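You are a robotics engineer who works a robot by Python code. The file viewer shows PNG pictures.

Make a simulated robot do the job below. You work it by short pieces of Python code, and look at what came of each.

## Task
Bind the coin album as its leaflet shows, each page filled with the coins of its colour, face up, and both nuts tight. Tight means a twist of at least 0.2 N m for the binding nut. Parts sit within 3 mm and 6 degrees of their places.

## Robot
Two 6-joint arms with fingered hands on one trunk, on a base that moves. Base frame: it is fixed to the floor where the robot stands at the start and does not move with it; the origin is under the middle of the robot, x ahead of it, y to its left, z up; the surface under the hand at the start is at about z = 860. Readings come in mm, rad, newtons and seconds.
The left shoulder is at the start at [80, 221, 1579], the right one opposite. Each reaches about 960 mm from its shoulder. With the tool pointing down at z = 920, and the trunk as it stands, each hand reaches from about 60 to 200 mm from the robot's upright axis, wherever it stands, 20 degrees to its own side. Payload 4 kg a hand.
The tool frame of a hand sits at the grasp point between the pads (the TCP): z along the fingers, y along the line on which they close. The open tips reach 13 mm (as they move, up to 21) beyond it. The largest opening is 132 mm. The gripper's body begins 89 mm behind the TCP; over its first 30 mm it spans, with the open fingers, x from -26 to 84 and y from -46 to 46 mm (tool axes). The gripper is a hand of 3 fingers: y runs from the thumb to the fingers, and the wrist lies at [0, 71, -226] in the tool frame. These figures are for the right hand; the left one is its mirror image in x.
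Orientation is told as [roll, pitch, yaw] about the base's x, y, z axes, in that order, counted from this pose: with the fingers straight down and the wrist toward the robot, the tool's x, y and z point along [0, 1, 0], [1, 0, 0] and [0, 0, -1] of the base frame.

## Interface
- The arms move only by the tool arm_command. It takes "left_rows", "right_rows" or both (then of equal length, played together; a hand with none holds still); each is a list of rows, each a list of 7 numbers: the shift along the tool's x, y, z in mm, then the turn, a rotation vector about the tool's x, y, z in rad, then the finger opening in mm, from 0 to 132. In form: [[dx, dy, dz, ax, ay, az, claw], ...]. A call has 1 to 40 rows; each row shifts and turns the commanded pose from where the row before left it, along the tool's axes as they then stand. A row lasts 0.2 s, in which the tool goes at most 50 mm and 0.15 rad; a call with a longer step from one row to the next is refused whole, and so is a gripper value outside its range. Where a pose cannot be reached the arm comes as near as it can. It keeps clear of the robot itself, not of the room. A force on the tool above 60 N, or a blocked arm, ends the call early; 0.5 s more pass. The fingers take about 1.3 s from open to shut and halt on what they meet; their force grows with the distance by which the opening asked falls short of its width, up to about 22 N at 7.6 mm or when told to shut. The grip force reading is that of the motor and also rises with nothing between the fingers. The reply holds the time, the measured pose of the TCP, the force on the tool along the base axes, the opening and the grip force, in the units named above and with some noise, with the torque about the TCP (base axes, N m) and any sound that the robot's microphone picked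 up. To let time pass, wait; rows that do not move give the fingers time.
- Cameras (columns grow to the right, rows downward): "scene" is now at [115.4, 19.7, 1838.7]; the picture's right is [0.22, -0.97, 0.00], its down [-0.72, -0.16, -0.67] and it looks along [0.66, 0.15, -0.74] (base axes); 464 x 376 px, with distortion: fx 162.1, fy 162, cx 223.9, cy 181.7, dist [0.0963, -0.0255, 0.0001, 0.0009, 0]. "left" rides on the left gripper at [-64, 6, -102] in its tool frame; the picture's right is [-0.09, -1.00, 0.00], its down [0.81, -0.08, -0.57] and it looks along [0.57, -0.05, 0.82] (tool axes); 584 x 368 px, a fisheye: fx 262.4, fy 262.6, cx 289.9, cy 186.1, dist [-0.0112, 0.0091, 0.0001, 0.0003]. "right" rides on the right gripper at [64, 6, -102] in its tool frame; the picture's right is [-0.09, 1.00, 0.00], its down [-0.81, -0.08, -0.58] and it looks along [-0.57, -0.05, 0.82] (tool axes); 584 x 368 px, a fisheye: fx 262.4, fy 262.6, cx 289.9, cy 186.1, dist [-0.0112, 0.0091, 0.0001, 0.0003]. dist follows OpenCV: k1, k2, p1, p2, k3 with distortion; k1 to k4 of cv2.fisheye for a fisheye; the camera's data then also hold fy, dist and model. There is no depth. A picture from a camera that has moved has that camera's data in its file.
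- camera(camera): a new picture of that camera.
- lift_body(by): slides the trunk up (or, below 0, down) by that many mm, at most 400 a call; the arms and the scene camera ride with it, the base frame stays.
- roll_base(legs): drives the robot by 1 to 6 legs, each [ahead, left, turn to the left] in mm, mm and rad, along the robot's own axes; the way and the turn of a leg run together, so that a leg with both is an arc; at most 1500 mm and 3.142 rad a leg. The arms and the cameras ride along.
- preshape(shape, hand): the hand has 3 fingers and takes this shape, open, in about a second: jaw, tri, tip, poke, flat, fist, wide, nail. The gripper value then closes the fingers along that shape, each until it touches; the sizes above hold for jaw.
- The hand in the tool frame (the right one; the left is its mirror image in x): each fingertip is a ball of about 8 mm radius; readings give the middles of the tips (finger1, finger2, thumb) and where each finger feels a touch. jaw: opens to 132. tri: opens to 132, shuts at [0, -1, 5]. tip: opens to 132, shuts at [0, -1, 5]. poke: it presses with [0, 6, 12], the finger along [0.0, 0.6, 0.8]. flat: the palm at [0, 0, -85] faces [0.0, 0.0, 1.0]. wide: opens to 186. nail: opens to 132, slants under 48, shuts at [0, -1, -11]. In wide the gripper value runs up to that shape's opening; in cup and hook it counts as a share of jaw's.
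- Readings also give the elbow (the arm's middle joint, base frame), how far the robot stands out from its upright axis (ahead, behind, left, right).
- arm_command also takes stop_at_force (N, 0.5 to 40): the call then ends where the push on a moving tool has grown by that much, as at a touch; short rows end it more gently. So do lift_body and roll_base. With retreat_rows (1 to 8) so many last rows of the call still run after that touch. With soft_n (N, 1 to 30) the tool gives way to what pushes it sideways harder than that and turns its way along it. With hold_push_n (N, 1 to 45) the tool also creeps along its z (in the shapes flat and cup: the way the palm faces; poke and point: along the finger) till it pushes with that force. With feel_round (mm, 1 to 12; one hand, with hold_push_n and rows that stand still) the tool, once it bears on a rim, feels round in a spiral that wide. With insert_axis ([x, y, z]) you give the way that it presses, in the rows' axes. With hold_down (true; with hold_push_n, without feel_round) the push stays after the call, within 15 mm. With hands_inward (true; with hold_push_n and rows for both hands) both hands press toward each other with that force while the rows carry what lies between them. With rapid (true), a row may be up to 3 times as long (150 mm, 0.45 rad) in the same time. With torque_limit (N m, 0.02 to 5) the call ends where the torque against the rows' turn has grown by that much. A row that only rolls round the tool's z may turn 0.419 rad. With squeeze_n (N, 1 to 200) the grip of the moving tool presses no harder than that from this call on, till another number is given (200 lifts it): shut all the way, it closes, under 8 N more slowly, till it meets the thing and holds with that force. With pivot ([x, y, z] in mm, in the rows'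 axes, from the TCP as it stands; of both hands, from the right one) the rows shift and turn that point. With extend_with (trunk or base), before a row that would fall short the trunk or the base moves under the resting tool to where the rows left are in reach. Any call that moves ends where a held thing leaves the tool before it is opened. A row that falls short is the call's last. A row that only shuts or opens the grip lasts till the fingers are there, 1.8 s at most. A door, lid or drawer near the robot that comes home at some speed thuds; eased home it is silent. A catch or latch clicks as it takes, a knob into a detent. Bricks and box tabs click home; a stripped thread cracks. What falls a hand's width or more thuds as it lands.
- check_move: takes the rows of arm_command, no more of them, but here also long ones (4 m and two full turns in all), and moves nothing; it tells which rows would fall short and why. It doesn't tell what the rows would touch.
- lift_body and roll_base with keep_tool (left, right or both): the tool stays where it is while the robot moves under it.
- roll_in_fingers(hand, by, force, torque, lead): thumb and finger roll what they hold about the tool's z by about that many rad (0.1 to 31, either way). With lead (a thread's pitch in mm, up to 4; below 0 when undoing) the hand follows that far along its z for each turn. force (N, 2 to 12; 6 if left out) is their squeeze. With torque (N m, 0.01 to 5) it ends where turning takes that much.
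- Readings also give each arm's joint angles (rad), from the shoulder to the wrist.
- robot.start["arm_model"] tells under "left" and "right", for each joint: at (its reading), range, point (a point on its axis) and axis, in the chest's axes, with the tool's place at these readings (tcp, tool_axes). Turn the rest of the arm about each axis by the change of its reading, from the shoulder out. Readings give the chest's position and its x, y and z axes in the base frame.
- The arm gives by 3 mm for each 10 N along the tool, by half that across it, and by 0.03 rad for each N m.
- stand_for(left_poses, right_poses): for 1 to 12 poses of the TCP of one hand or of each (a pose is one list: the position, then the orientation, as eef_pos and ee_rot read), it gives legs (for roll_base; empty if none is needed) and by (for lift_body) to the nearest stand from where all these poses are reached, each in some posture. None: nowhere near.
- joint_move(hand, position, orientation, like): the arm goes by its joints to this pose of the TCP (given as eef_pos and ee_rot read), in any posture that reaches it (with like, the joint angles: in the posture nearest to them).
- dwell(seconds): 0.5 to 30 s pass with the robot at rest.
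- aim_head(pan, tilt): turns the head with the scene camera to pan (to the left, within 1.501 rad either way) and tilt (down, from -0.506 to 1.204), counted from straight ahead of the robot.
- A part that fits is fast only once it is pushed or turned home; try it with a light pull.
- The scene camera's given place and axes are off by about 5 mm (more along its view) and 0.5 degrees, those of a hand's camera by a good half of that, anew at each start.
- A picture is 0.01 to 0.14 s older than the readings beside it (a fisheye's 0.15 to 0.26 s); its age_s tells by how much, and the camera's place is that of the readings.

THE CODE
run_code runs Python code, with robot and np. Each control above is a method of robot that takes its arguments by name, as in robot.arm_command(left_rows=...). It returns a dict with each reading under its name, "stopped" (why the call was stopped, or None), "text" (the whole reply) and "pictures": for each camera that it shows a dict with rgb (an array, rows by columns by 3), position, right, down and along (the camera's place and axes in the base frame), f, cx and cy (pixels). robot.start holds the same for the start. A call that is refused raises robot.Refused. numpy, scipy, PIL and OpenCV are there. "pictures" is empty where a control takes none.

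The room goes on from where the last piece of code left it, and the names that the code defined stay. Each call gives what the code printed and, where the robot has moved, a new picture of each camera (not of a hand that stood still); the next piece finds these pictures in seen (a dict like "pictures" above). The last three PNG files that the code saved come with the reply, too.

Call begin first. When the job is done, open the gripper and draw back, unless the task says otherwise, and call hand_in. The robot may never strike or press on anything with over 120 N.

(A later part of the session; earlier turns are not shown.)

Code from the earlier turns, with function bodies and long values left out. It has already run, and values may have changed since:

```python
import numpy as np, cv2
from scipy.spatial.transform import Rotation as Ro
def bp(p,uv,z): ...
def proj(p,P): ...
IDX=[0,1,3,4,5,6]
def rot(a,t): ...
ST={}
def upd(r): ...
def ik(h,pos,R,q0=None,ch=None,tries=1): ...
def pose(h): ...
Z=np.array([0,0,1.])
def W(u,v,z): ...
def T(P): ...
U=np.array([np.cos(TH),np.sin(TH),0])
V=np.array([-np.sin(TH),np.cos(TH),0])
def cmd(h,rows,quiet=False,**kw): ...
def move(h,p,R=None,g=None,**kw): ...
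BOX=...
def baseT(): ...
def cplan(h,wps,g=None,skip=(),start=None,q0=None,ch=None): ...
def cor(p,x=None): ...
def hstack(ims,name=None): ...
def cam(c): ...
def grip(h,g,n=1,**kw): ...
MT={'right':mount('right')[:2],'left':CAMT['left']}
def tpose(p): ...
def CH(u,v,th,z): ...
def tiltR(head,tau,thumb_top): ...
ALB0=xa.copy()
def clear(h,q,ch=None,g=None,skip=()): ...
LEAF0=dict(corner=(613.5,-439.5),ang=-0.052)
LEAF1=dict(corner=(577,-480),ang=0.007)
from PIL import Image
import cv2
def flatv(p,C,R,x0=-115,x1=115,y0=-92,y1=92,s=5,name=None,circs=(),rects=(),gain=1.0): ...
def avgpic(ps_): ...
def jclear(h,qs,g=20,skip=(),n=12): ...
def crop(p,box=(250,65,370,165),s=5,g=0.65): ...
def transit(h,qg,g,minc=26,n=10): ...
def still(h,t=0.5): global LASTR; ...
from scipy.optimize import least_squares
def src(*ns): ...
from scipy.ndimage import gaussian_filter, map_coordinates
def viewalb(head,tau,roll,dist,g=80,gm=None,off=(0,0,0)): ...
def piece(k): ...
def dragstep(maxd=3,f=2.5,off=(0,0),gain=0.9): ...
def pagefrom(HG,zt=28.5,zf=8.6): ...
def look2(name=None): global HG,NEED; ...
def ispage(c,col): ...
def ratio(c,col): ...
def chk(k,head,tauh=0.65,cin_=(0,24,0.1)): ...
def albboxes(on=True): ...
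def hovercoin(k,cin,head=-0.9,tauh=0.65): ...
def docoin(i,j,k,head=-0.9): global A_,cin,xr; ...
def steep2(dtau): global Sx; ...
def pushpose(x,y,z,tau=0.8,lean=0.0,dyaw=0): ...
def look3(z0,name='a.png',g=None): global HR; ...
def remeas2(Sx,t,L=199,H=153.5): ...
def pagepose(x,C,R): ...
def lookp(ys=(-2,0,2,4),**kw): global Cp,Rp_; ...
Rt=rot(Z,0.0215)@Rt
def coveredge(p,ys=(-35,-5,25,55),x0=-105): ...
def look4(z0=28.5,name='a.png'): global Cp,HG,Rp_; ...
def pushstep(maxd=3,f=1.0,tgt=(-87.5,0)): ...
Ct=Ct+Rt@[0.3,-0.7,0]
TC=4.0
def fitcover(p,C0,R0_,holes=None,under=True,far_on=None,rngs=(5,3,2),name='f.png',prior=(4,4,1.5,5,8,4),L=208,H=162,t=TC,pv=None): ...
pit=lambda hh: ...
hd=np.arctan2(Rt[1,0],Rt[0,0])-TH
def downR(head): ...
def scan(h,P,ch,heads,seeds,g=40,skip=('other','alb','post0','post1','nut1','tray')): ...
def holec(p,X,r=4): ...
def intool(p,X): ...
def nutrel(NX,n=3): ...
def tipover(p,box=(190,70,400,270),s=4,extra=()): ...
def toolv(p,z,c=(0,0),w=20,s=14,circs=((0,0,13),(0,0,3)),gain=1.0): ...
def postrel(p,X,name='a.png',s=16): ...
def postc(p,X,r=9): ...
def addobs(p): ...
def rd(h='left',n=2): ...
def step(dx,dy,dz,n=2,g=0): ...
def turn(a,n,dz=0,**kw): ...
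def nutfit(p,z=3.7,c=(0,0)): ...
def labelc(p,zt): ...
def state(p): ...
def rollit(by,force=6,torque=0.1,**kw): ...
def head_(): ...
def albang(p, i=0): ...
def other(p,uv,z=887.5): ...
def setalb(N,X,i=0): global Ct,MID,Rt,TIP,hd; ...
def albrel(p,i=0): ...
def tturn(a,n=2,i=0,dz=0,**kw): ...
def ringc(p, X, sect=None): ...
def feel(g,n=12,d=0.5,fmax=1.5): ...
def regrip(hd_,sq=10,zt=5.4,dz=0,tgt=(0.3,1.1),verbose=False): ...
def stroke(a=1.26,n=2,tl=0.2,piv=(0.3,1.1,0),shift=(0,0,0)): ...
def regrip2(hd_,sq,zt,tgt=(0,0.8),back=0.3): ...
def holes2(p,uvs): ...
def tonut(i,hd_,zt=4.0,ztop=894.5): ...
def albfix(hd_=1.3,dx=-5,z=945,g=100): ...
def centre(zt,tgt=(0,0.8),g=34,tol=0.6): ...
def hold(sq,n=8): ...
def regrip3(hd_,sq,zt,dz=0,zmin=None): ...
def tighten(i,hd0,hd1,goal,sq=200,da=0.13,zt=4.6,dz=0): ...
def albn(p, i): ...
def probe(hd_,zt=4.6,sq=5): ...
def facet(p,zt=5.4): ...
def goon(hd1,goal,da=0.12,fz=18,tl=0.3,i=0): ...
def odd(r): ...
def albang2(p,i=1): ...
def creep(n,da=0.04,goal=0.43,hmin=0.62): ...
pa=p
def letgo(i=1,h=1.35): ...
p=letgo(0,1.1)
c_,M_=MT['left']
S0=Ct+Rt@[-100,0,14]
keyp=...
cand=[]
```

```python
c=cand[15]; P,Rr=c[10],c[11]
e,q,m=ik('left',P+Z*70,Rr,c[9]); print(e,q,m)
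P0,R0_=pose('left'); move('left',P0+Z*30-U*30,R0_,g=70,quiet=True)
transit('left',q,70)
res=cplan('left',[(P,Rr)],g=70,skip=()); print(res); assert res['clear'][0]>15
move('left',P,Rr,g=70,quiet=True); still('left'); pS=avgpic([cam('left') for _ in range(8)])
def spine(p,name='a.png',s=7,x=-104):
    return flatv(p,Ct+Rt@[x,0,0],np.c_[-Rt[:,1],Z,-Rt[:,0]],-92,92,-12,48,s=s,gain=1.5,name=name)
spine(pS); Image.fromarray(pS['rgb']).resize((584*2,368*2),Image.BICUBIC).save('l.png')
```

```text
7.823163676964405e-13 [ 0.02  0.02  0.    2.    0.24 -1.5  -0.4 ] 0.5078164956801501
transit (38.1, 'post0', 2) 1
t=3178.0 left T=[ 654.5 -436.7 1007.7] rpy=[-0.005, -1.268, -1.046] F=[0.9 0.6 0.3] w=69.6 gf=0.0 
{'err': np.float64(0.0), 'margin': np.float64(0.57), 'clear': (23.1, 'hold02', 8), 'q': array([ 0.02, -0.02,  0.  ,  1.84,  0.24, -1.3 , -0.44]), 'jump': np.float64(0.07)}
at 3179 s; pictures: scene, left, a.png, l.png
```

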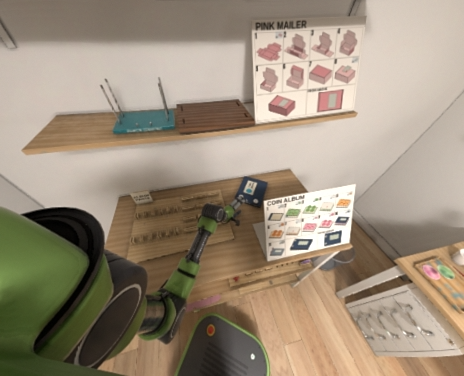

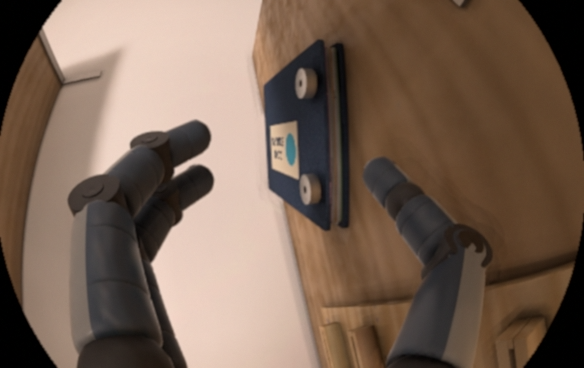

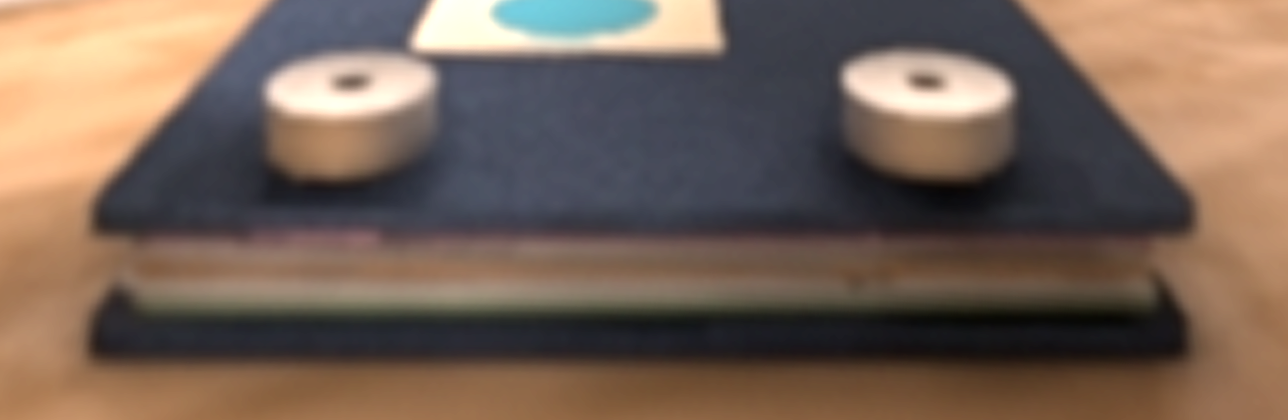

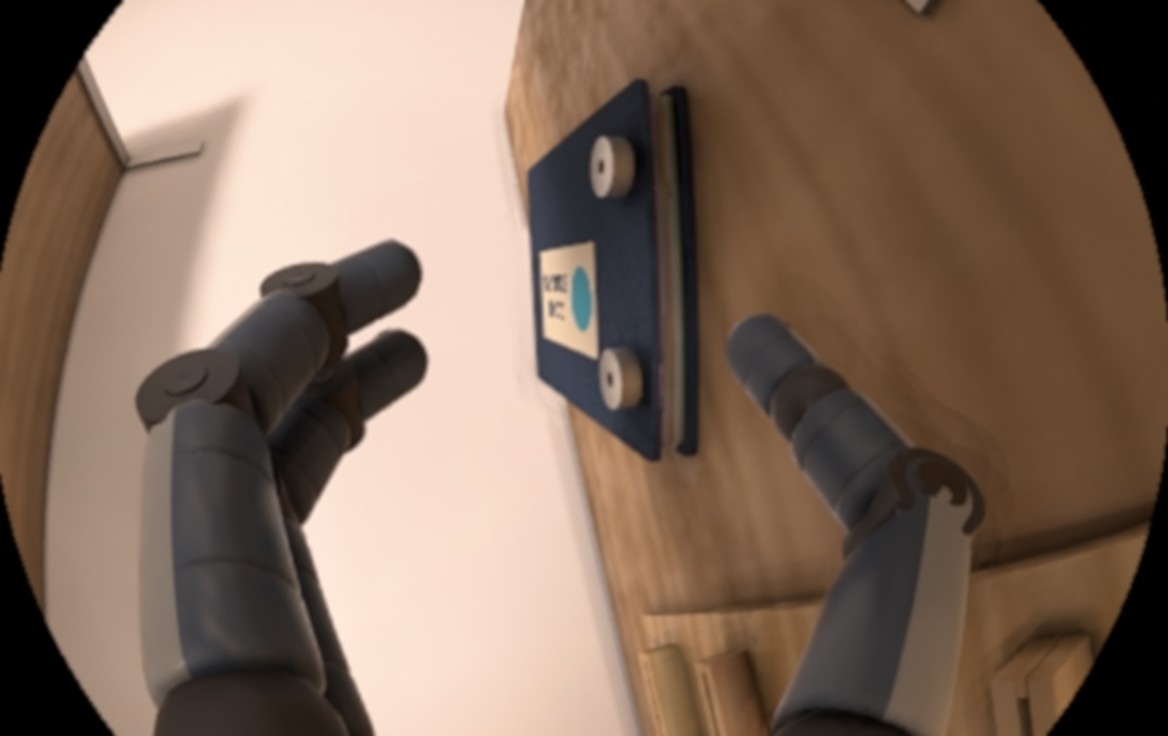

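```python
def heights(p):
    s=10; im=flatv(p,Ct+Rt@[-104,0,0],np.c_[-Rt[:,1],Z,-Rt[:,0]],-92,92,-12,48,s=s).astype(float); g=im[...,0]; out=[]
    for xc in (-41.8,40.3):
        j=int((xc+92)*s); w=g[60:180,j-50:j+50]; sm=gaussian_filter(w,6); k=np.unravel_index((sm[30:90,20:80]).argmin(),(60,60)); y0,x0=k[0]+30,k[1]+20
        Y,X=np.indices(w.shape); m=((Y-y0)/22)**2+((X-x0)/42)**2<1; a=np.clip(np.percentile(w[m],75)-w,0,None)*m; a=np.clip(a-0.3*a.max(),0,None); yh=60+(a*Y).sum()/a.sum(); xh=j-50+(a*X).sum()/a.sum()
        col=g[:,int(xh)-150:int(xh)+150].mean(1); d=np.gradient(col)[480:550]; d=np.clip(d-0.4*d.max(),0,None); yb=480+(d*np.arange(70)).sum()/d.sum()
        col=g[:,int(xh)-40:int(xh)+40].mean(1); d=np.gradient(col)[45:100]; d=np.clip(d-0.4*d.max(),0,None); yt=45+(d*np.arange(55)).sum()/d.sum()
        out.append(((yb-yh)/s,(yb-yt)/s))
    print(np.round(out,2).tolist(),'diff nut1-nut0',np.round(np.array(out[1])-out[0],2))
heights(pS)
for k in (16,):
    c=cand[k]; P,Rr=c[10]+Z*6,c[11]; res=cplan('left',[(P,Rr)],g=70,skip=()); print(res['clear']); assert res['clear'][0]>15
    move('left',P,Rr,g=70,quiet=True); still('left'); p=avgpic([cam('left') for _ in range(8)]); heights(p); spine(p)
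```

```text
[[40.19, 44.11], [40.4, 44.37]] diff nut1-nut0 [0.21 0.26]
(14.4, 'hold02', 8)
Traceback (most recent call last):
  File "code443", line 12, in <module>
    c=cand[k]; P,Rr=c[10]+Z*6,c[11]; res=cplan('left',[(P,Rr)],g=70,skip=()); print(res['clear']); assert res['clear'][0]>15
                                                                                                          ^^^^^^^^^^^^^^^^^^
AssertionError
at 3179 s; pictures: none, as the robot has not moved
```

```python
cand=[]; S1=Ct+Rt@[0,81,8]
keyp=np.array([Ct+Rt@[x,81,z] for x in (-104,0,104) for z in (-5,20)])
for cu,cv in ((720,-280),(760,-290),(790,-300),(760,-250),(800,-260),(700,-320)):
  for cz in (950,975):
    cp=W(cu,cv,cz)
    for h_ in (-1.9,-1.7,-1.5,-1.3):
      for tau in (0.25,0.45):
            Rr=tiltR(h_,tau,False); P=cp-Rr@c_
            pp=dict(p); pp['position']=cp; Mc=Rr@M_; pp['right'],pp['down'],pp['along']=Mc[:,0],Mc[:,1],Mc[:,2]
            uv=proj(cor(pp),keyp)
            if uv[:,1].min()<12 or uv[:,1].max()>350: continue
            e,q,m=ik('left',P,Rr,np.array([0.3,0.13,0,1.7,0.6,-1.3,-0.6]))
            if e<1: cand.append((cu,cv,cz,h_,tau,clear('left',q,g=60),round(m,2),np.round(uv.min(0)).tolist(),np.round(uv.max(0)).tolist(),q,P,Rr))
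for k,c in enumerate(cand):
    if c[5][0]>15: print(k,c[:9])
print(len(cand),TC)
```

```text
38 (700, -320, 975, -1.9, 0.25, (15.2, 'al05', 2), np.float64(0.43), [309.0, 210.0], [426.0, 307.0])
46 4.0
at 3179 s; pictures: none, as the robot has not moved
```

```python
def covfit(p):
    pc=cor(p); x=np.zeros(6); C0=Ct+Z*18.5
    def CR(x): return C0+Rt@x[:3],Rt@Ro.from_rotvec(x[3:]*1e-2).as_matrix()
    t=np.linspace(-0.9,0.9,30); E=[(np.c_[t*104,81+0*t],(0,1)),(np.c_[t*104,-81+0*t],(0,-1)),(np.c_[104+0*t,t*81],(1,0))]
    P2=np.vstack([e[0] for e in E]); N2=np.vstack([np.tile(e[1],(30,1)) for e in E])
    for rng in (5,3,2):
        C,R=CR(x); Pw=C+P2@R[:,:2].T; uv=proj(pc,Pw); tn=proj(pc,Pw+(N2[:,::-1]*[-1,1])@R[:,:2].T)-uv; n=np.c_[tn[:,1],-tn[:,0]]; n/=np.linalg.norm(n,axis=1)[:,None]
        n*=np.sign(((proj(pc,Pw+N2@R[:,:2].T)-uv)*n).sum(1))[:,None]
        ts=np.arange(-rng,rng+.01,0.1); q=(uv[:,None]+ts[None,:,None]*n[:,None]).astype(np.float32); pr=cv2.remap(pc['rgb'][...,0].astype(np.float32),q[...,0],q[...,1],cv2.INTER_CUBIC)
        j=np.gradient(gaussian_filter(pr,(0,4)),axis=1).argmax(1); ob=uv+n*ts[j][:,None]
        def res(x):
            C,R=CR(x); return np.r_[((proj(pc,C+P2@R[:,:2].T)-ob)*n).sum(1),(proj(pc,(C+R@[-104,0,-4])[None])[0]-proj(pc,(C0+Rt@[-104,0,-4])[None])[0])*0.5,x/[5,5,5,5,5,5]]
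        s=least_squares(res,x,loss='soft_l1'); x=s.x
    print('shift',np.round(x[:3],1),'rot',np.round(x[3:]*1e-2,3),'rms',round(np.sqrt(np.mean(s.fun**2)),2))
covfit(pS)
# second, steeper view of the whole cover
P,R=pose('left'); move('left',P+Z*40,R,g=80,quiet=True)
p=viewalb(-0.9,0.75,-0.9,230,g=80); covfit(p)
Image.fromarray(p['rgb']).resize((584*2,368*2),Image.BICUBIC).save('l.png')
flatv(p,Ct+Z*18.5,Rt,s=4,rects=[(208,162)],name='a.png',gain=1.3);
```

```text
shift [ 2.3  0.1 -1.1] rot [-0. -0. -0.] rms 0.19
shift [-0.  -0.2 -0.9] rot [0. 0. 0.] rms 0.36
at 3183 s; pictures: scene, left, l.png, a.png
```

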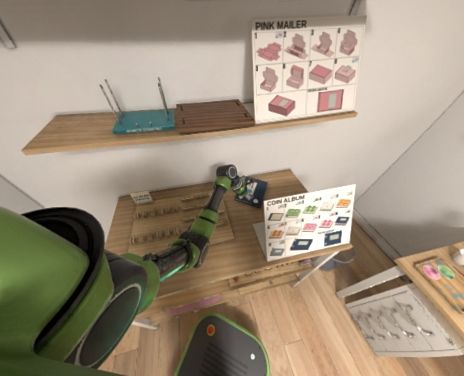

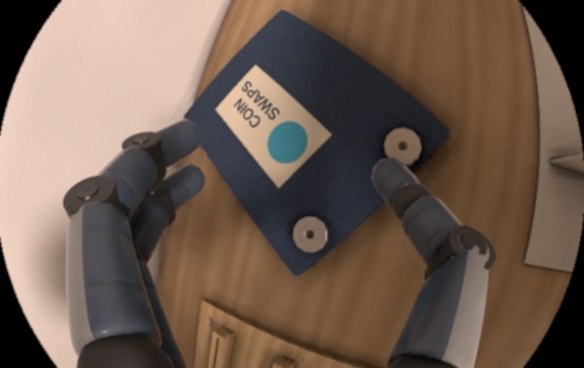

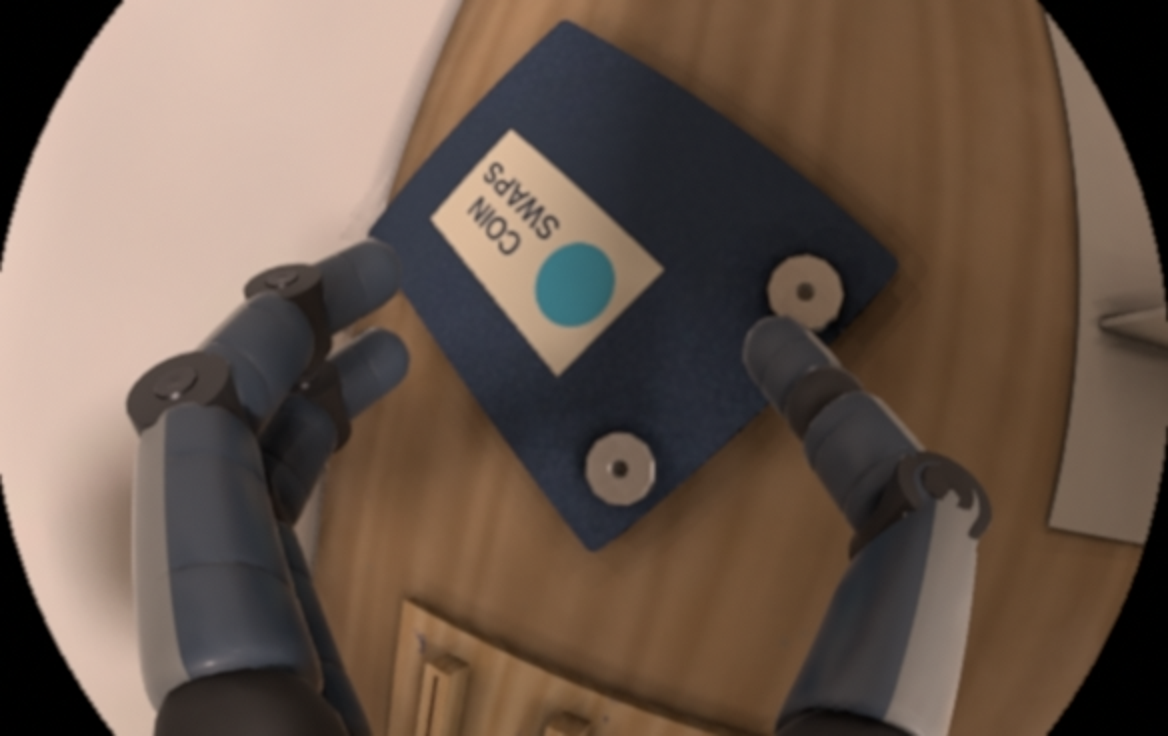

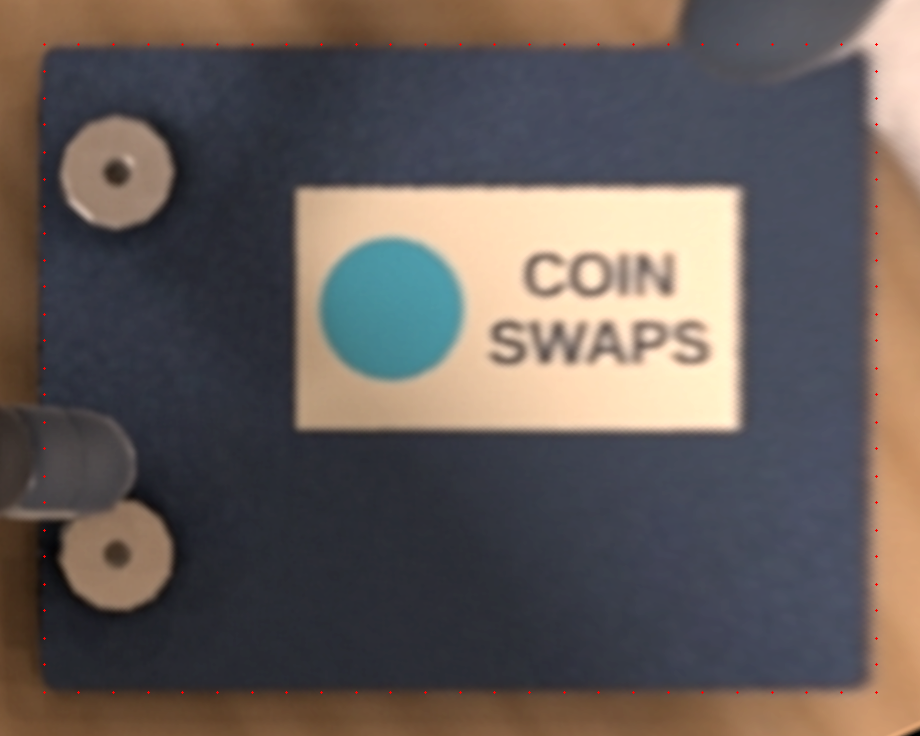

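```python
a0=hd+np.pi/2; print(a0,ALB0 if 'ALB0' in globals() else None)
def spinepose(c,a,z):
    ex=W(np.sin(a),-np.cos(a),0); return W(c[0],c[1],z)-ex*87.5,downR(a)
c0=T(Ct)[:2]; c1=np.array([779,-551.]); a1=0.5
SKA=tuple(k for k in BOX if k.startswith('al') or k.startswith('post'))+('table',)
for zc in (1400,1380,1420):
    ch=CH(*baseT(),zc); q=np.array([-0.05,0.7,0,0.9,0.65,-1.6,1.6]); out=[]
    for s,z in ((0,945),(0,900),(0.5,900),(1,900),(1,940)):
        P,R=spinepose(c0+(c1-c0)*s,a0+(a1-a0)*s,z); e,q,m=ik('left',P,R,q,ch); out.append((round(e,1),round(m,2),clear('left',q,ch,g=125,skip=SKA+('other',))))
    print(zc,out)
P,R=spinepose(c0,a0,965); e,q,m=ik('left',P,R,np.array([-0.05,0.7,0,0.9,0.65,-1.6,1.6])); print(e,q,m,jclear('left',[q],g=80))
```

```text
0.9663443506085606 [ 784.84 -563.04  863.96    0.38  171.    150.3 ]
1400 [(np.float64(0.0), np.float64(0.37), (97.5, 'tray', 0)), (np.float64(0.0), np.float64(0.48), (75.8, 'tray', 0)), (np.float64(0.0), np.float64(0.36), (67.6, 'tray', 0)), (np.float64(0.0), np.float64(0.22), (65.6, 'tray', 0)), (np.float64(0.0), np.float64(0.16), (86.1, 'tray', 0))]
1380 [(np.float64(0.0), np.float64(0.33), (97.5, 'tray', 0)), (np.float64(0.0), np.float64(0.43), (75.8, 'tray', 0)), (np.float64(0.0), np.float64(0.3), (67.6, 'tray', 0)), (np.float64(0.0), np.float64(0.22), (65.6, 'tray', 0)), (np.float64(0.0), np.float64(0.1), (86.1, 'tray', 0))]
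1420 [(np.float64(0.0), np.float64(0.42), (97.5, 'tray', 0)), (np.float64(0.0), np.float64(0.54), (75.8, 'tray', 0)), (np.float64(0.0), np.float64(0.42), (67.6, 'tray', 0)), (np.float64(5.1), np.float64(0.18), (64.3, 'tray', 0)), (np.float64(0.0), np.float64(0.22), (81.8, 'shelf', 27))]
5.037714800171263e-13 [-0.03  0.83  0.    0.9   0.7  -1.66  1.71] 0.3459247284093936 (38.7, 'post1', 2)
at 3183 s; pictures: none, as the robot has not moved
```

```python
transit('left',q,80)
upd(robot.preshape(shape='jaw',hand='left'))
for g in (110,116,130):
    grip('left',g,3,quiet=True); upd(robot.dwell(seconds=0.5)); print(g,ST['left_width'],ST['left_fingertips'])
P,R=spinepose(c0,a0,925); move('left',P,R,g=130,quiet=True)
p=still('left'); Ns=[]
for y in (45,-45):
    N=Ct+Rt@[-87.5,y,0]; N[2]=894; pc,uv=holec(p,N,r=4); X=np.array(bp(pc,uv,894.)).reshape(-1)[:3]; Ns.append(X); print(intool(p,X))
Image.fromarray(p['rgb']).resize((584*2,368*2),Image.BICUBIC).save('l.png')
```

```text
transit (38.7, 'post1', 2) 1
t=3187.6 left T=[ 724.6 -506.5  963.2] rpy=[0.0, 0.001, 0.971] F=[-0.4  0.1  0.6] w=79.1 gf=0.1 
110 109.8 [[-11.5, 63.1, 4.8], [11.9, 63.8, 5.1], [-0.1, -64.7, 3.8]]
116 116.2 [[-12.0, 65.9, 5.4], [13.3, 65.8, 4.8], [0.6, -67.0, 4.7]]
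130 130.0 [[-12.0, 72.7, 5.2], [12.0, 73.1, 5.5], [0.0, -74.9, 3.9]]
[-0.17 47.03 34.49]
[ -0.42 -42.69  34.02]
at 3195 s; pictures: scene, left, l.png
```

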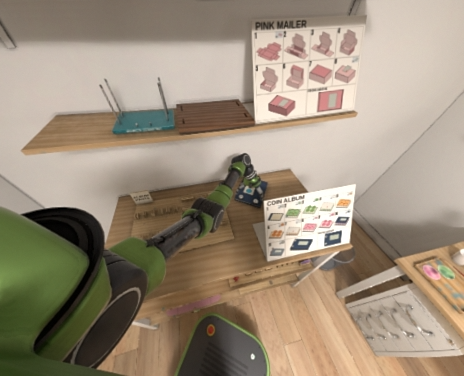

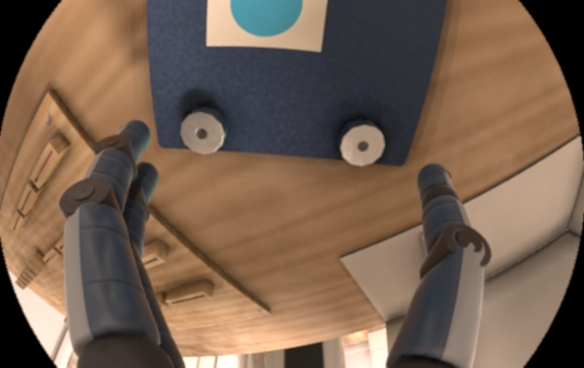

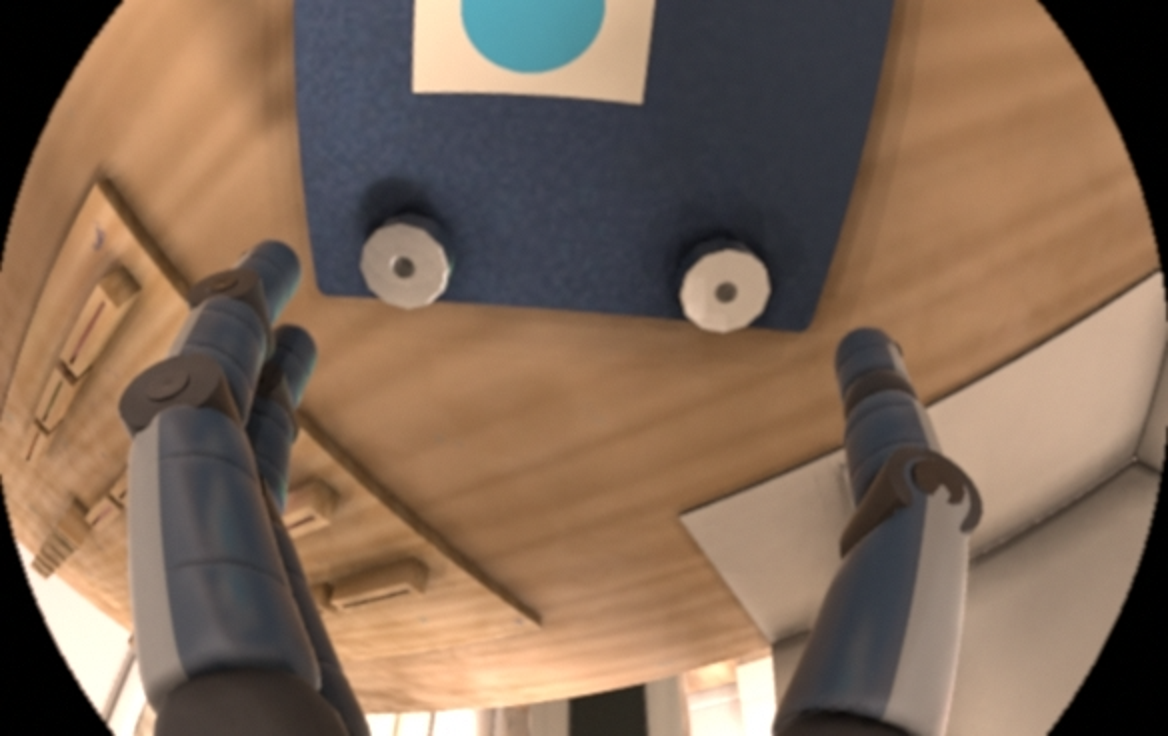

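```python
cmd('left',[[-0.1,0.3,8,0,0,0,130]]*3,quiet=True,stop_at_force=3)
feel(130,n=12,d=0.7,fmax=1.0)
cmd('left',[[0,0,-0.8,0,0,0,130]],quiet=True)
r=grip('left',90,8,squeeze_n=7,quiet=True); r=robot.dwell(seconds=1.0); upd(r)
print(r['left_gripper_force'],r['left_width'],r['left_mean force'],r['left_fingertips'],r.get('left_touch'))
p=cam('left'); Image.fromarray(p['rgb']).resize((584*2,368*2),Image.BICUBIC).save('l.png')
```

```text
touch 11 None 2.03 [ 723.4  -505.64  897.17]
0.2 90.3 [0.03, 0.44, 3.19] [[-12.4, 53.6, 5.3], [12.0, 52.0, 5.6], [0.0, -53.1, 3.6]] None
at 3212 s; pictures: scene, left, l.png
```

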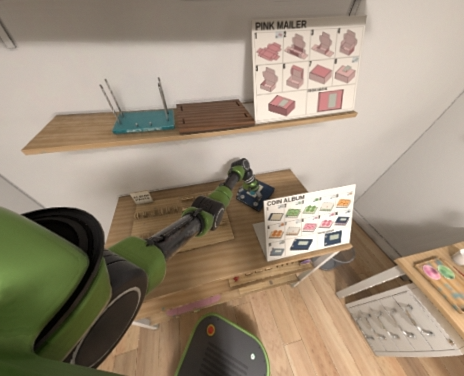

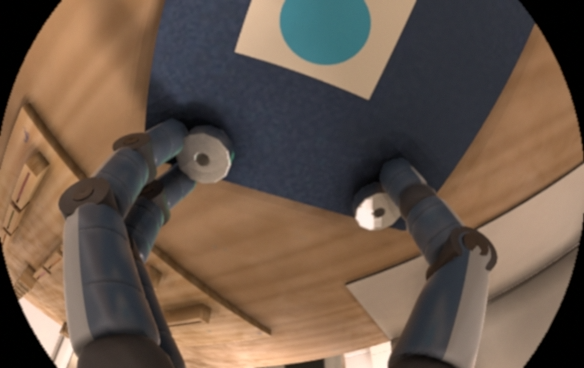

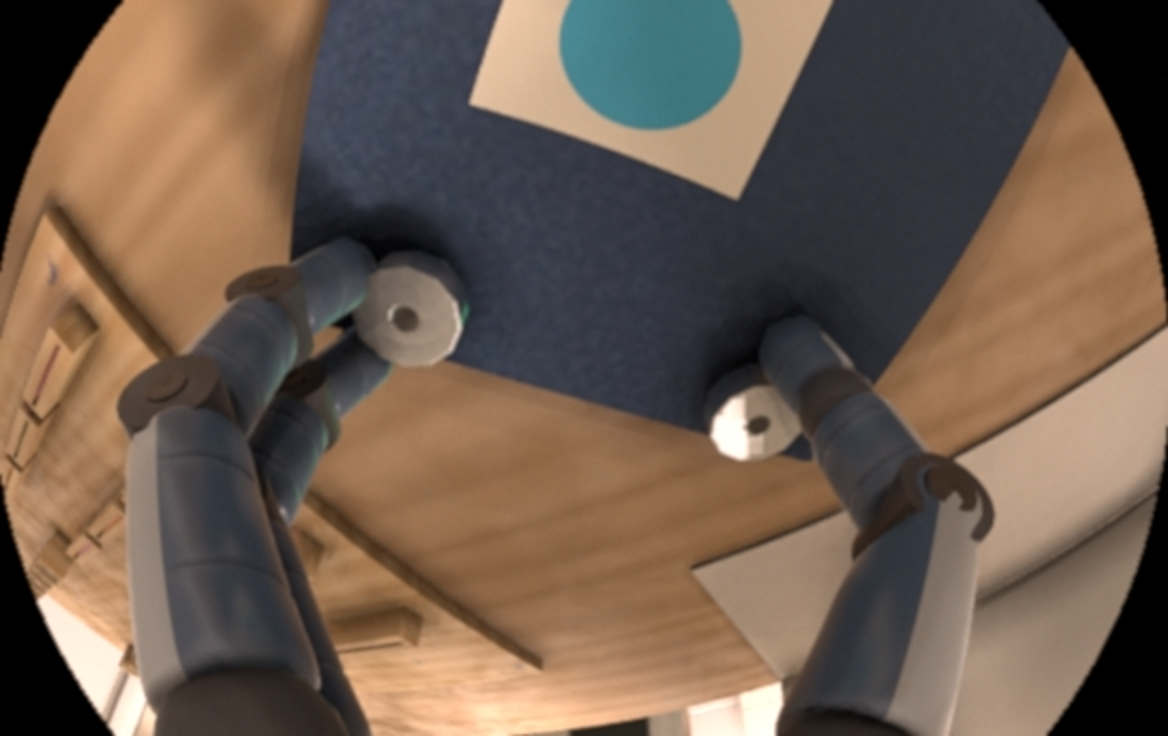

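```python
cmd('left',[[-0.7,0.7,-2,0,0,0,90]]+[[0,0,-10,0,0,0,90]]*3,quiet=True)
p=still('left'); grip('left',110,2,quiet=True)
still('left'); p=avgpic([cam('left') for _ in range(4)])
Image.fromarray(p['rgb']).resize((584*2,368*2),Image.BICUBIC).save('l.png')
print(proj(cor(p),np.array([W(750,-467,894),W(685,-530,894)])))
```

```text
[[187.77 155.37]
 [364.1  198.63]]
at 3215 s; pictures: scene, left, l.png
```

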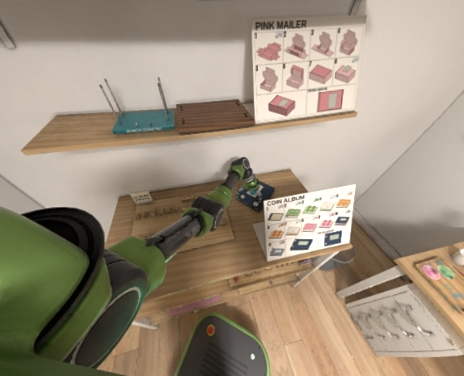

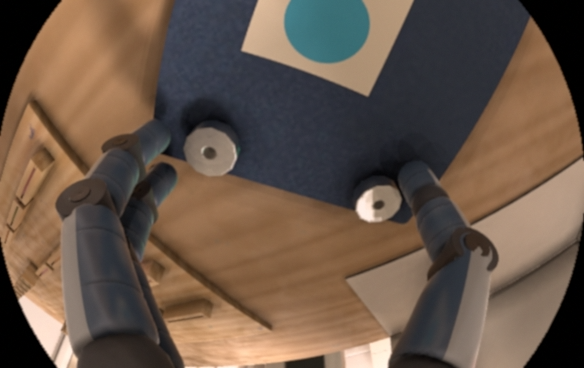

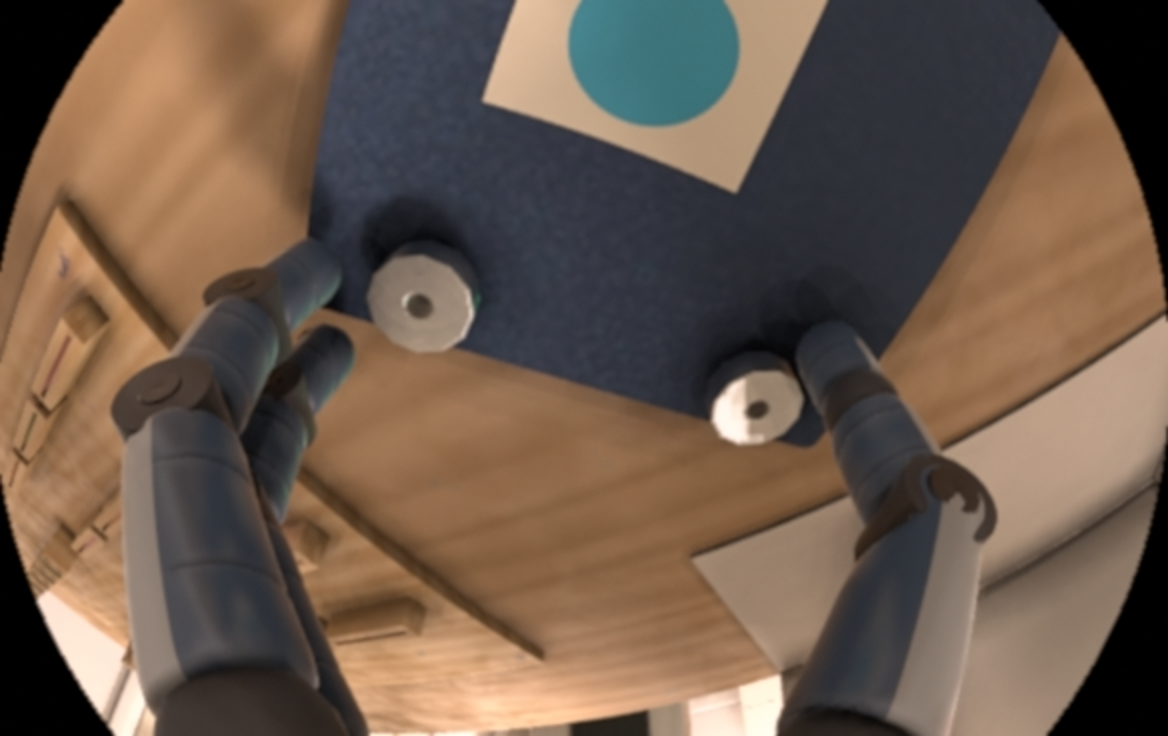

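```python
print(T(pose('left')[0]),T(tpose(p)[0]),LASTR['left_mean force'],LASTR.get('left_touch'))
r=cmd('left',[[0,0,-8,0,0,0,110]]*4); print(r['stopped'],odd(r))
still('left'); p2=avgpic([cam('left') for _ in range(3)])
pc=cor(p); Ns=[np.array(bp(pc,np.array(uv,float),894.)).reshape(-1)[:3] for uv in ((209.5,152.5),(378.5,204.5))]; print(T(Ns[0]),T(Ns[1]),np.linalg.norm(Ns[0]-Ns[1])); setalb(*Ns)
p=albfix(hd_=1.1)
```

```text
[ 725.07 -504.34  902.2 ] [ 723.36 -505.54  903.23] [-0.22, -0.14, 0.21] None
t=3216.2 left T=[ 725.3 -505.6  935.9] rpy=[0.005, -0.007, 0.963] F=[ 0.1 -0.3  0. ] w=110.7 gf=0.0 
None {}
[ 745.49 -477.42  894.  ] [ 677.08 -535.74  894.  ] 89.90171573204627
album centre [ 768.  -573.2  864.8] a 0.706
[ 745.73 -478.57  894.5 ] [ 677.13 -536.46  894.5 ] 89.8
album centre [ 767.8 -574.5  864.8] a 0.701
corners [[639.0, -547.0], [763.0, -443.0], [773.0, -706.0], [897.0, -602.0]]
at 3219 s; pictures: scene, left
```

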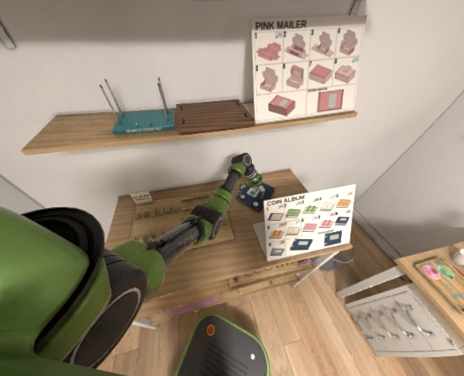

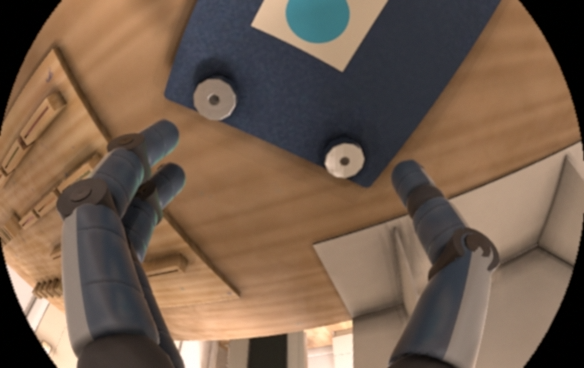

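```python
for k in [k for k in BOX if k.startswith('al') and k!='alb']: BOX.pop(k)
upd(robot.preshape(shape='tip',hand='left')); grip('left',34,2,quiet=True)
tonut(1,1.25,zt=2.6)
for k in range(1):
    still('left'); p=avgpic([cam('left') for _ in range(3)]); albang2(p,1)
regrip3(1.25,7,5.0)
R=pose('left')[1]; n=20; d=W(24,40,0)
r=cmd('left',[list((R@rot([0,0,1],0.25*j/n)).T@d/n)+[0,0,0.25/n,0] for j in range(n)],stop_at_force=7); print(odd(r))
grip('left',36,3,quiet=True)
setalb(Ct+Rt@[-87.5,45,0]+W(30,28,0),Ct+Rt@[-87.5,-45,0]+d)
p=still('left'); Image.fromarray(p['rgb']).resize((584*2,368*2),Image.BICUBIC).save('l.png')
```

```text
ring [-0.24  4.46 22.87] R 12.83 T [ 678.1 -536.   894.5]
(-0.082, 0.16, array([ 0.5, -0.2]))
album a 0.707 head 1.254 facet (-0.092, 0.2, array([ 1.1, -0.2])) nut phase on album 0.408 dist 90.5 z 900.0
centred [-0.1  1.4] [ 677.8 -538.2  899.5] (-0.072, 0.18, array([-0.1,  1.4]))
grip 5.0 18.9 [-0.07, 0.43, -0.02] [[-7.7, 12.0, 5.3], [8.7, 11.3, 4.8], [0.2, -10.8, 3.9]]
t=3238.1 left T=[ 702.7 -497.9  898.7] rpy=[-0.002, -0.007, 1.004] F=[-0.9 -0.7 -0.9] w=19.0 gf=4.8  left_touch=[[-6.5, 11.9, 4.9], [7.6, 11.0, 5.5], [-2.3, -11.2, 3.8]]
{}
album centre [ 783.3 -548.7  864.8] a 0.552
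at 3240 s; pictures: scene, left, l.png
```

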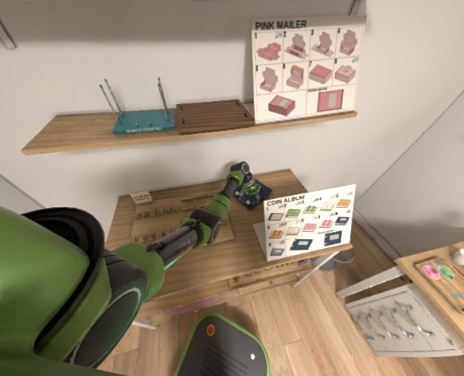

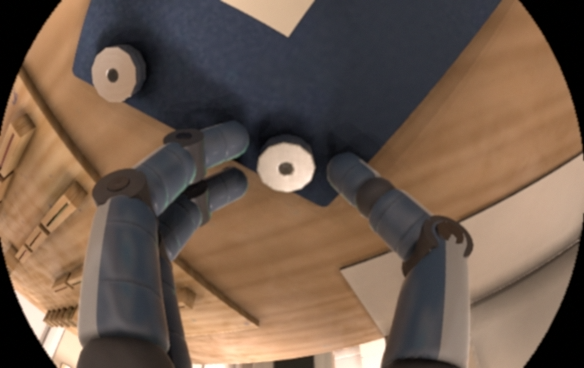

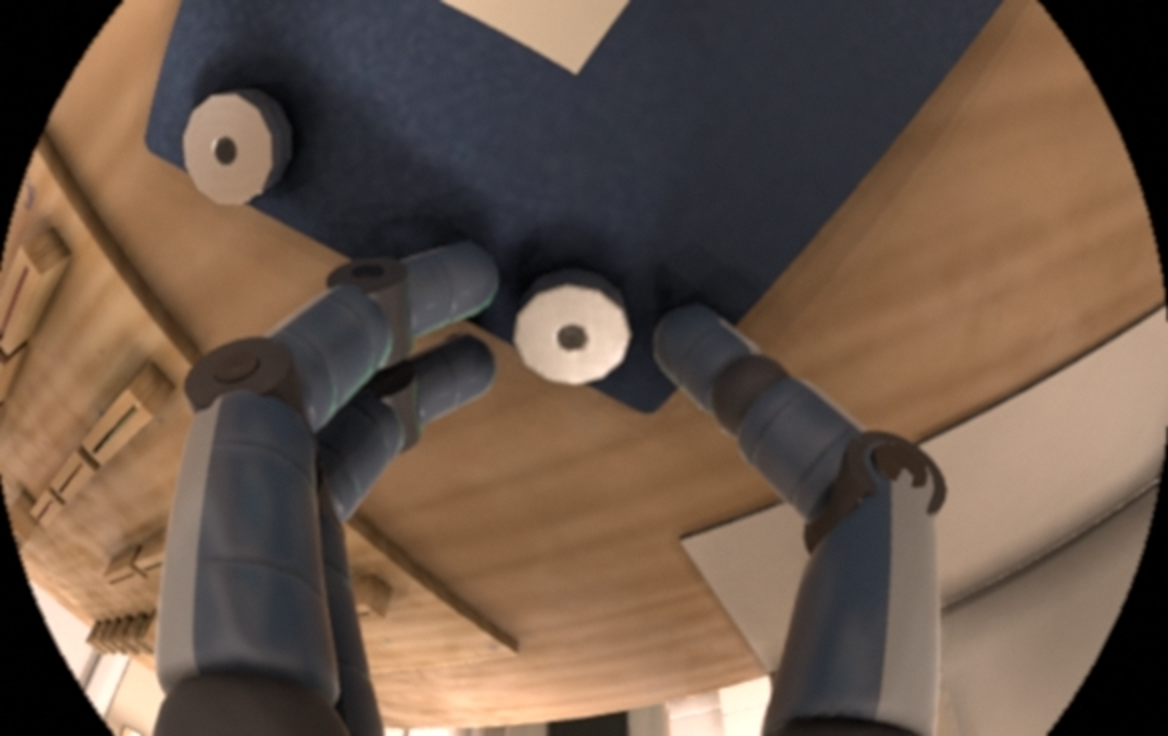

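```python
pc=cor(p); Ns=[np.array(bp(pc,np.array(uv,float),894.)).reshape(-1)[:3] for uv in ((113,75),(286,169))]; setalb(*Ns)
for k in range(2):
    still('left'); p=avgpic([cam('left') for _ in range(3)]); Ns=albang2(p,1)
setalb(*Ns)
cmd('left',[[0,0,-10,0,0,0,34]]*3,quiet=True)
tonut(0,0.7,zt=5)
for k in range(2):
    still('left'); p=avgpic([cam('left') for _ in range(3)]); albang2(p,0)
Image.fromarray(p['rgb']).resize((584*2,368*2),Image.BICUBIC).save('l.png')
print(LEAF0,LEAF1); src('setleaf')
```

```text
album centre [ 782.5 -549.8  864.8] a 0.515
album a 0.515 head 1.005 facet (-0.156, 0.16, array([1.6, 0.1])) nut phase on album 0.401 dist 91.1 z 900.3
album a 0.514 head 1.005 facet (-0.153, 0.16, array([1.7, 0. ])) nut phase on album 0.404 dist 91.3 z 900.3
album centre [ 782.7 -549.8  864.8] a 0.514
Traceback (most recent call last):
  File "code452", line 6, in <module>
    tonut(0,0.7,zt=5)
    ~~~~~^^^^^^^^^^^^
  File "code415", line 5, in tonut
    res=cplan('left',wps,g=34,skip=('alb','post0','post1')); assert res['clear'][0]>15 and res['err']<1,res
                                                                    ^^^^^^^^^^^^^^^^^^^^^^^^^^^^^^^^^^^
AssertionError: {'err': np.float64(3.3), 'margin': np.float64(0.18), 'clear': (44.2, 'table', 2), 'q': array([ 0.08,  1.1 ,  0.  ,  0.21,  0.65, -1.57,  1.15]), 'jump': np.float64(0.46)}
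at 3242 s; pictures: scene, left
```

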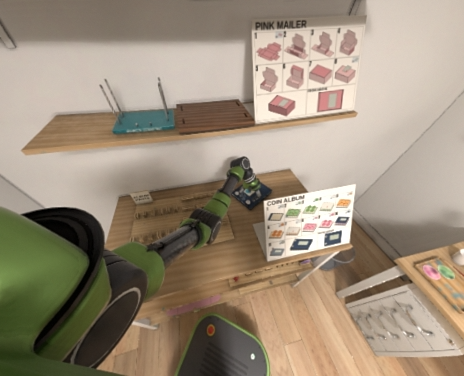

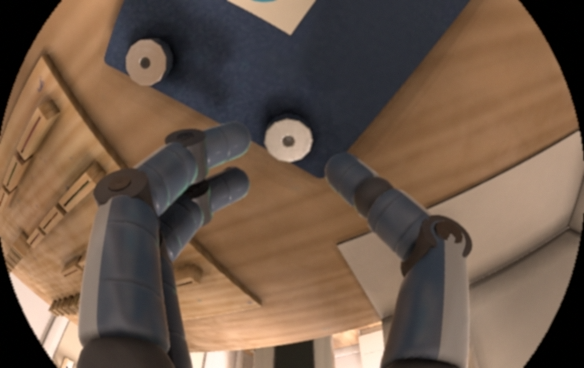

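```python
tonut(0,1.1,zt=8)
for k in range(2):
    still('left'); p=avgpic([cam('left') for _ in range(3)]); tp,tR=tpose(p); f=facet(p,tp[2]-894); hh=np.arctan2(tR[:,1]@V,tR[:,1]@U)
    print(f,'phase',(f[0]-hh+hd+np.pi/2)%(np.pi/6))
cmd('left',[[0,0,-12,0,0,0,34]]*3,quiet=True)
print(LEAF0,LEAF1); src('setleaf')
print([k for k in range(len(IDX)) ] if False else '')
```

```text
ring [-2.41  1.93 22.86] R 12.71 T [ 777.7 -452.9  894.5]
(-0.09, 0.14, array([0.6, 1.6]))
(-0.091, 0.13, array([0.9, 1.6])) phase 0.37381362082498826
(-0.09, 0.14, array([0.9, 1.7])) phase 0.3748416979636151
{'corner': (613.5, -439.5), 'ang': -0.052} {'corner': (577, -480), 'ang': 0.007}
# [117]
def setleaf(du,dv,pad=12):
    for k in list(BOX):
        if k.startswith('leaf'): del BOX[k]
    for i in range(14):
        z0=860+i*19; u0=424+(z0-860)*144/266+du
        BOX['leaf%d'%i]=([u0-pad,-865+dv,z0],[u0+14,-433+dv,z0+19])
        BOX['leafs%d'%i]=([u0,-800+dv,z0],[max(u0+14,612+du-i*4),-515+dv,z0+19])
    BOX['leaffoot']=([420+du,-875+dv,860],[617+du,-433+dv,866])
at 3248 s; pictures: scene, left
```

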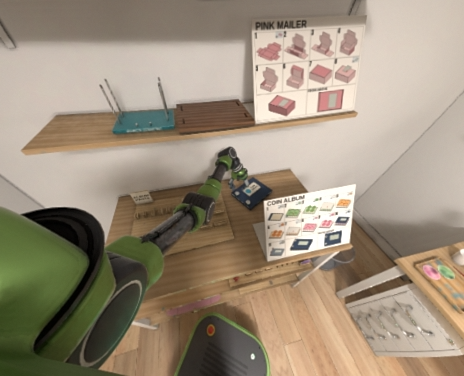

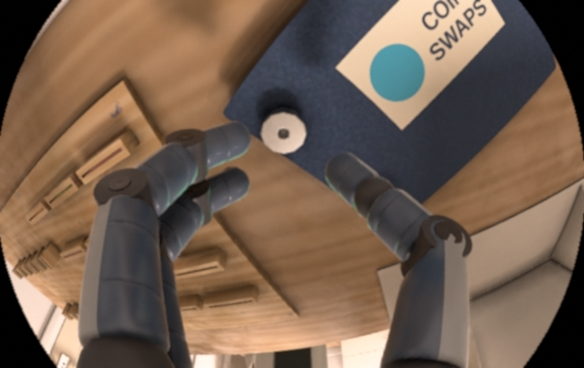

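```python
tonut(0,1.6,zt=3.4)
regrip3(1.75,200,5.9); grip('left',0,3,quiet=True)
p=creep(24,da=0.025,goal=0.40,hmin=0.9); pa=p
Image.fromarray(hstack([toolv(pa,9),crop(pa,(220,100,360,240),s=4,g=0.8)],None)).save('a.png')
```

```text
ring [-2.3  -0.84 22.56] R 12.63 T [ 781.1 -453.1  894.5]
(-0.103, 0.16, array([0.1, 0.9]))
centred [0.4 1.1] [ 780.4 -454.4  901.4] (0.038, 0.19, array([0.4, 1.1]))
grip 21.7 14.5 [-1.55, -0.35, 5.27] [[-8.6, 11.1, 12.8], [7.1, 12.3, 11.4], [2.9, -11.0, 10.7]]
head 1.731 F [-1.   1.4 -5. ] Tz 0.15 0.165 w 14.5 dy -0.3 
head 1.709 F [ 1.1  2.9 -7.7] Tz 0.17 0.15 w 15.0 dy -1.8 
head 1.68 F [ 1.7  2.3 -5.4] Tz 0.15 0.15 w 15.0 dy -1.8 
head 1.656 F [ 1.4  0.6 -6.4] Tz 0.15 0.19 w 15.1 dy -0.4 
head 1.637 F [-0.1 -0.2 -6.3] Tz 0.13 0.18 w 15.1 dy -0.1 
head 1.609 F [-0.5  0.7 -5.1] Tz 0.28 0.275 w 15.1 dy -0.7 
head 1.586 F [ 0.   1.2 -5.3] Tz 0.31 0.31 w 14.9 dy -2.7 
head 1.559 F [ 1.6  2.  -5.7] Tz 0.3 0.28 w 15.0 dy -2.0 
head 1.533 F [ 1.9  1.7 -5.2] Tz 0.31 0.275 w 15.6 dy -2.0 
head 1.51 F [ 2.5  0.7 -4.9] Tz 0.29 0.29 w 15.3 dy -0.2 
head 1.483 F [ 1.8  0.4 -5.7] Tz 0.3 0.29 w 15.3 dy -0.2 
head 1.46 F [ 2.4  0.9 -7.5] Tz 0.31 0.285 w 15.6 dy 0.7 
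head 1.436 F [ 2.8  0.1 -7. ] Tz 0.32 0.29 w 15.7 dy 0.3 
head 1.406 F [ 2.8 -1.1 -7.1] Tz 0.29 0.305 w 15.7 dy 0.3 
head 1.381 F [ 2.5 -0.7 -6.7] Tz 0.24 0.24 w 15.6 dy 0.3 
head 1.362 F [ 2.1 -0.9 -7.2] Tz 0.24 0.255 w 15.7 dy 0.3 
head 1.333 F [ 2.7  0.8 -7.8] Tz 0.24 0.235 w 15.7 dy 1.3 
head 1.308 F [ 5.   0.8 -7.6] Tz 0.24 0.25 w 15.6 dy 1.3 
head 1.289 F [ 3.   1.2 -7.3] Tz 0.27 0.23 w 15.6 dy 1.3 
head 1.261 F [ 4.2  0.8 -7.9] Tz 0.23 0.215 w 15.6 dy 1.3 
head 1.237 F [ 3.8  0.6 -7.8] Tz 0.21 0.21 w 15.6 dy 2.7
at 3293 s; pictures: scene, left, a.png
```

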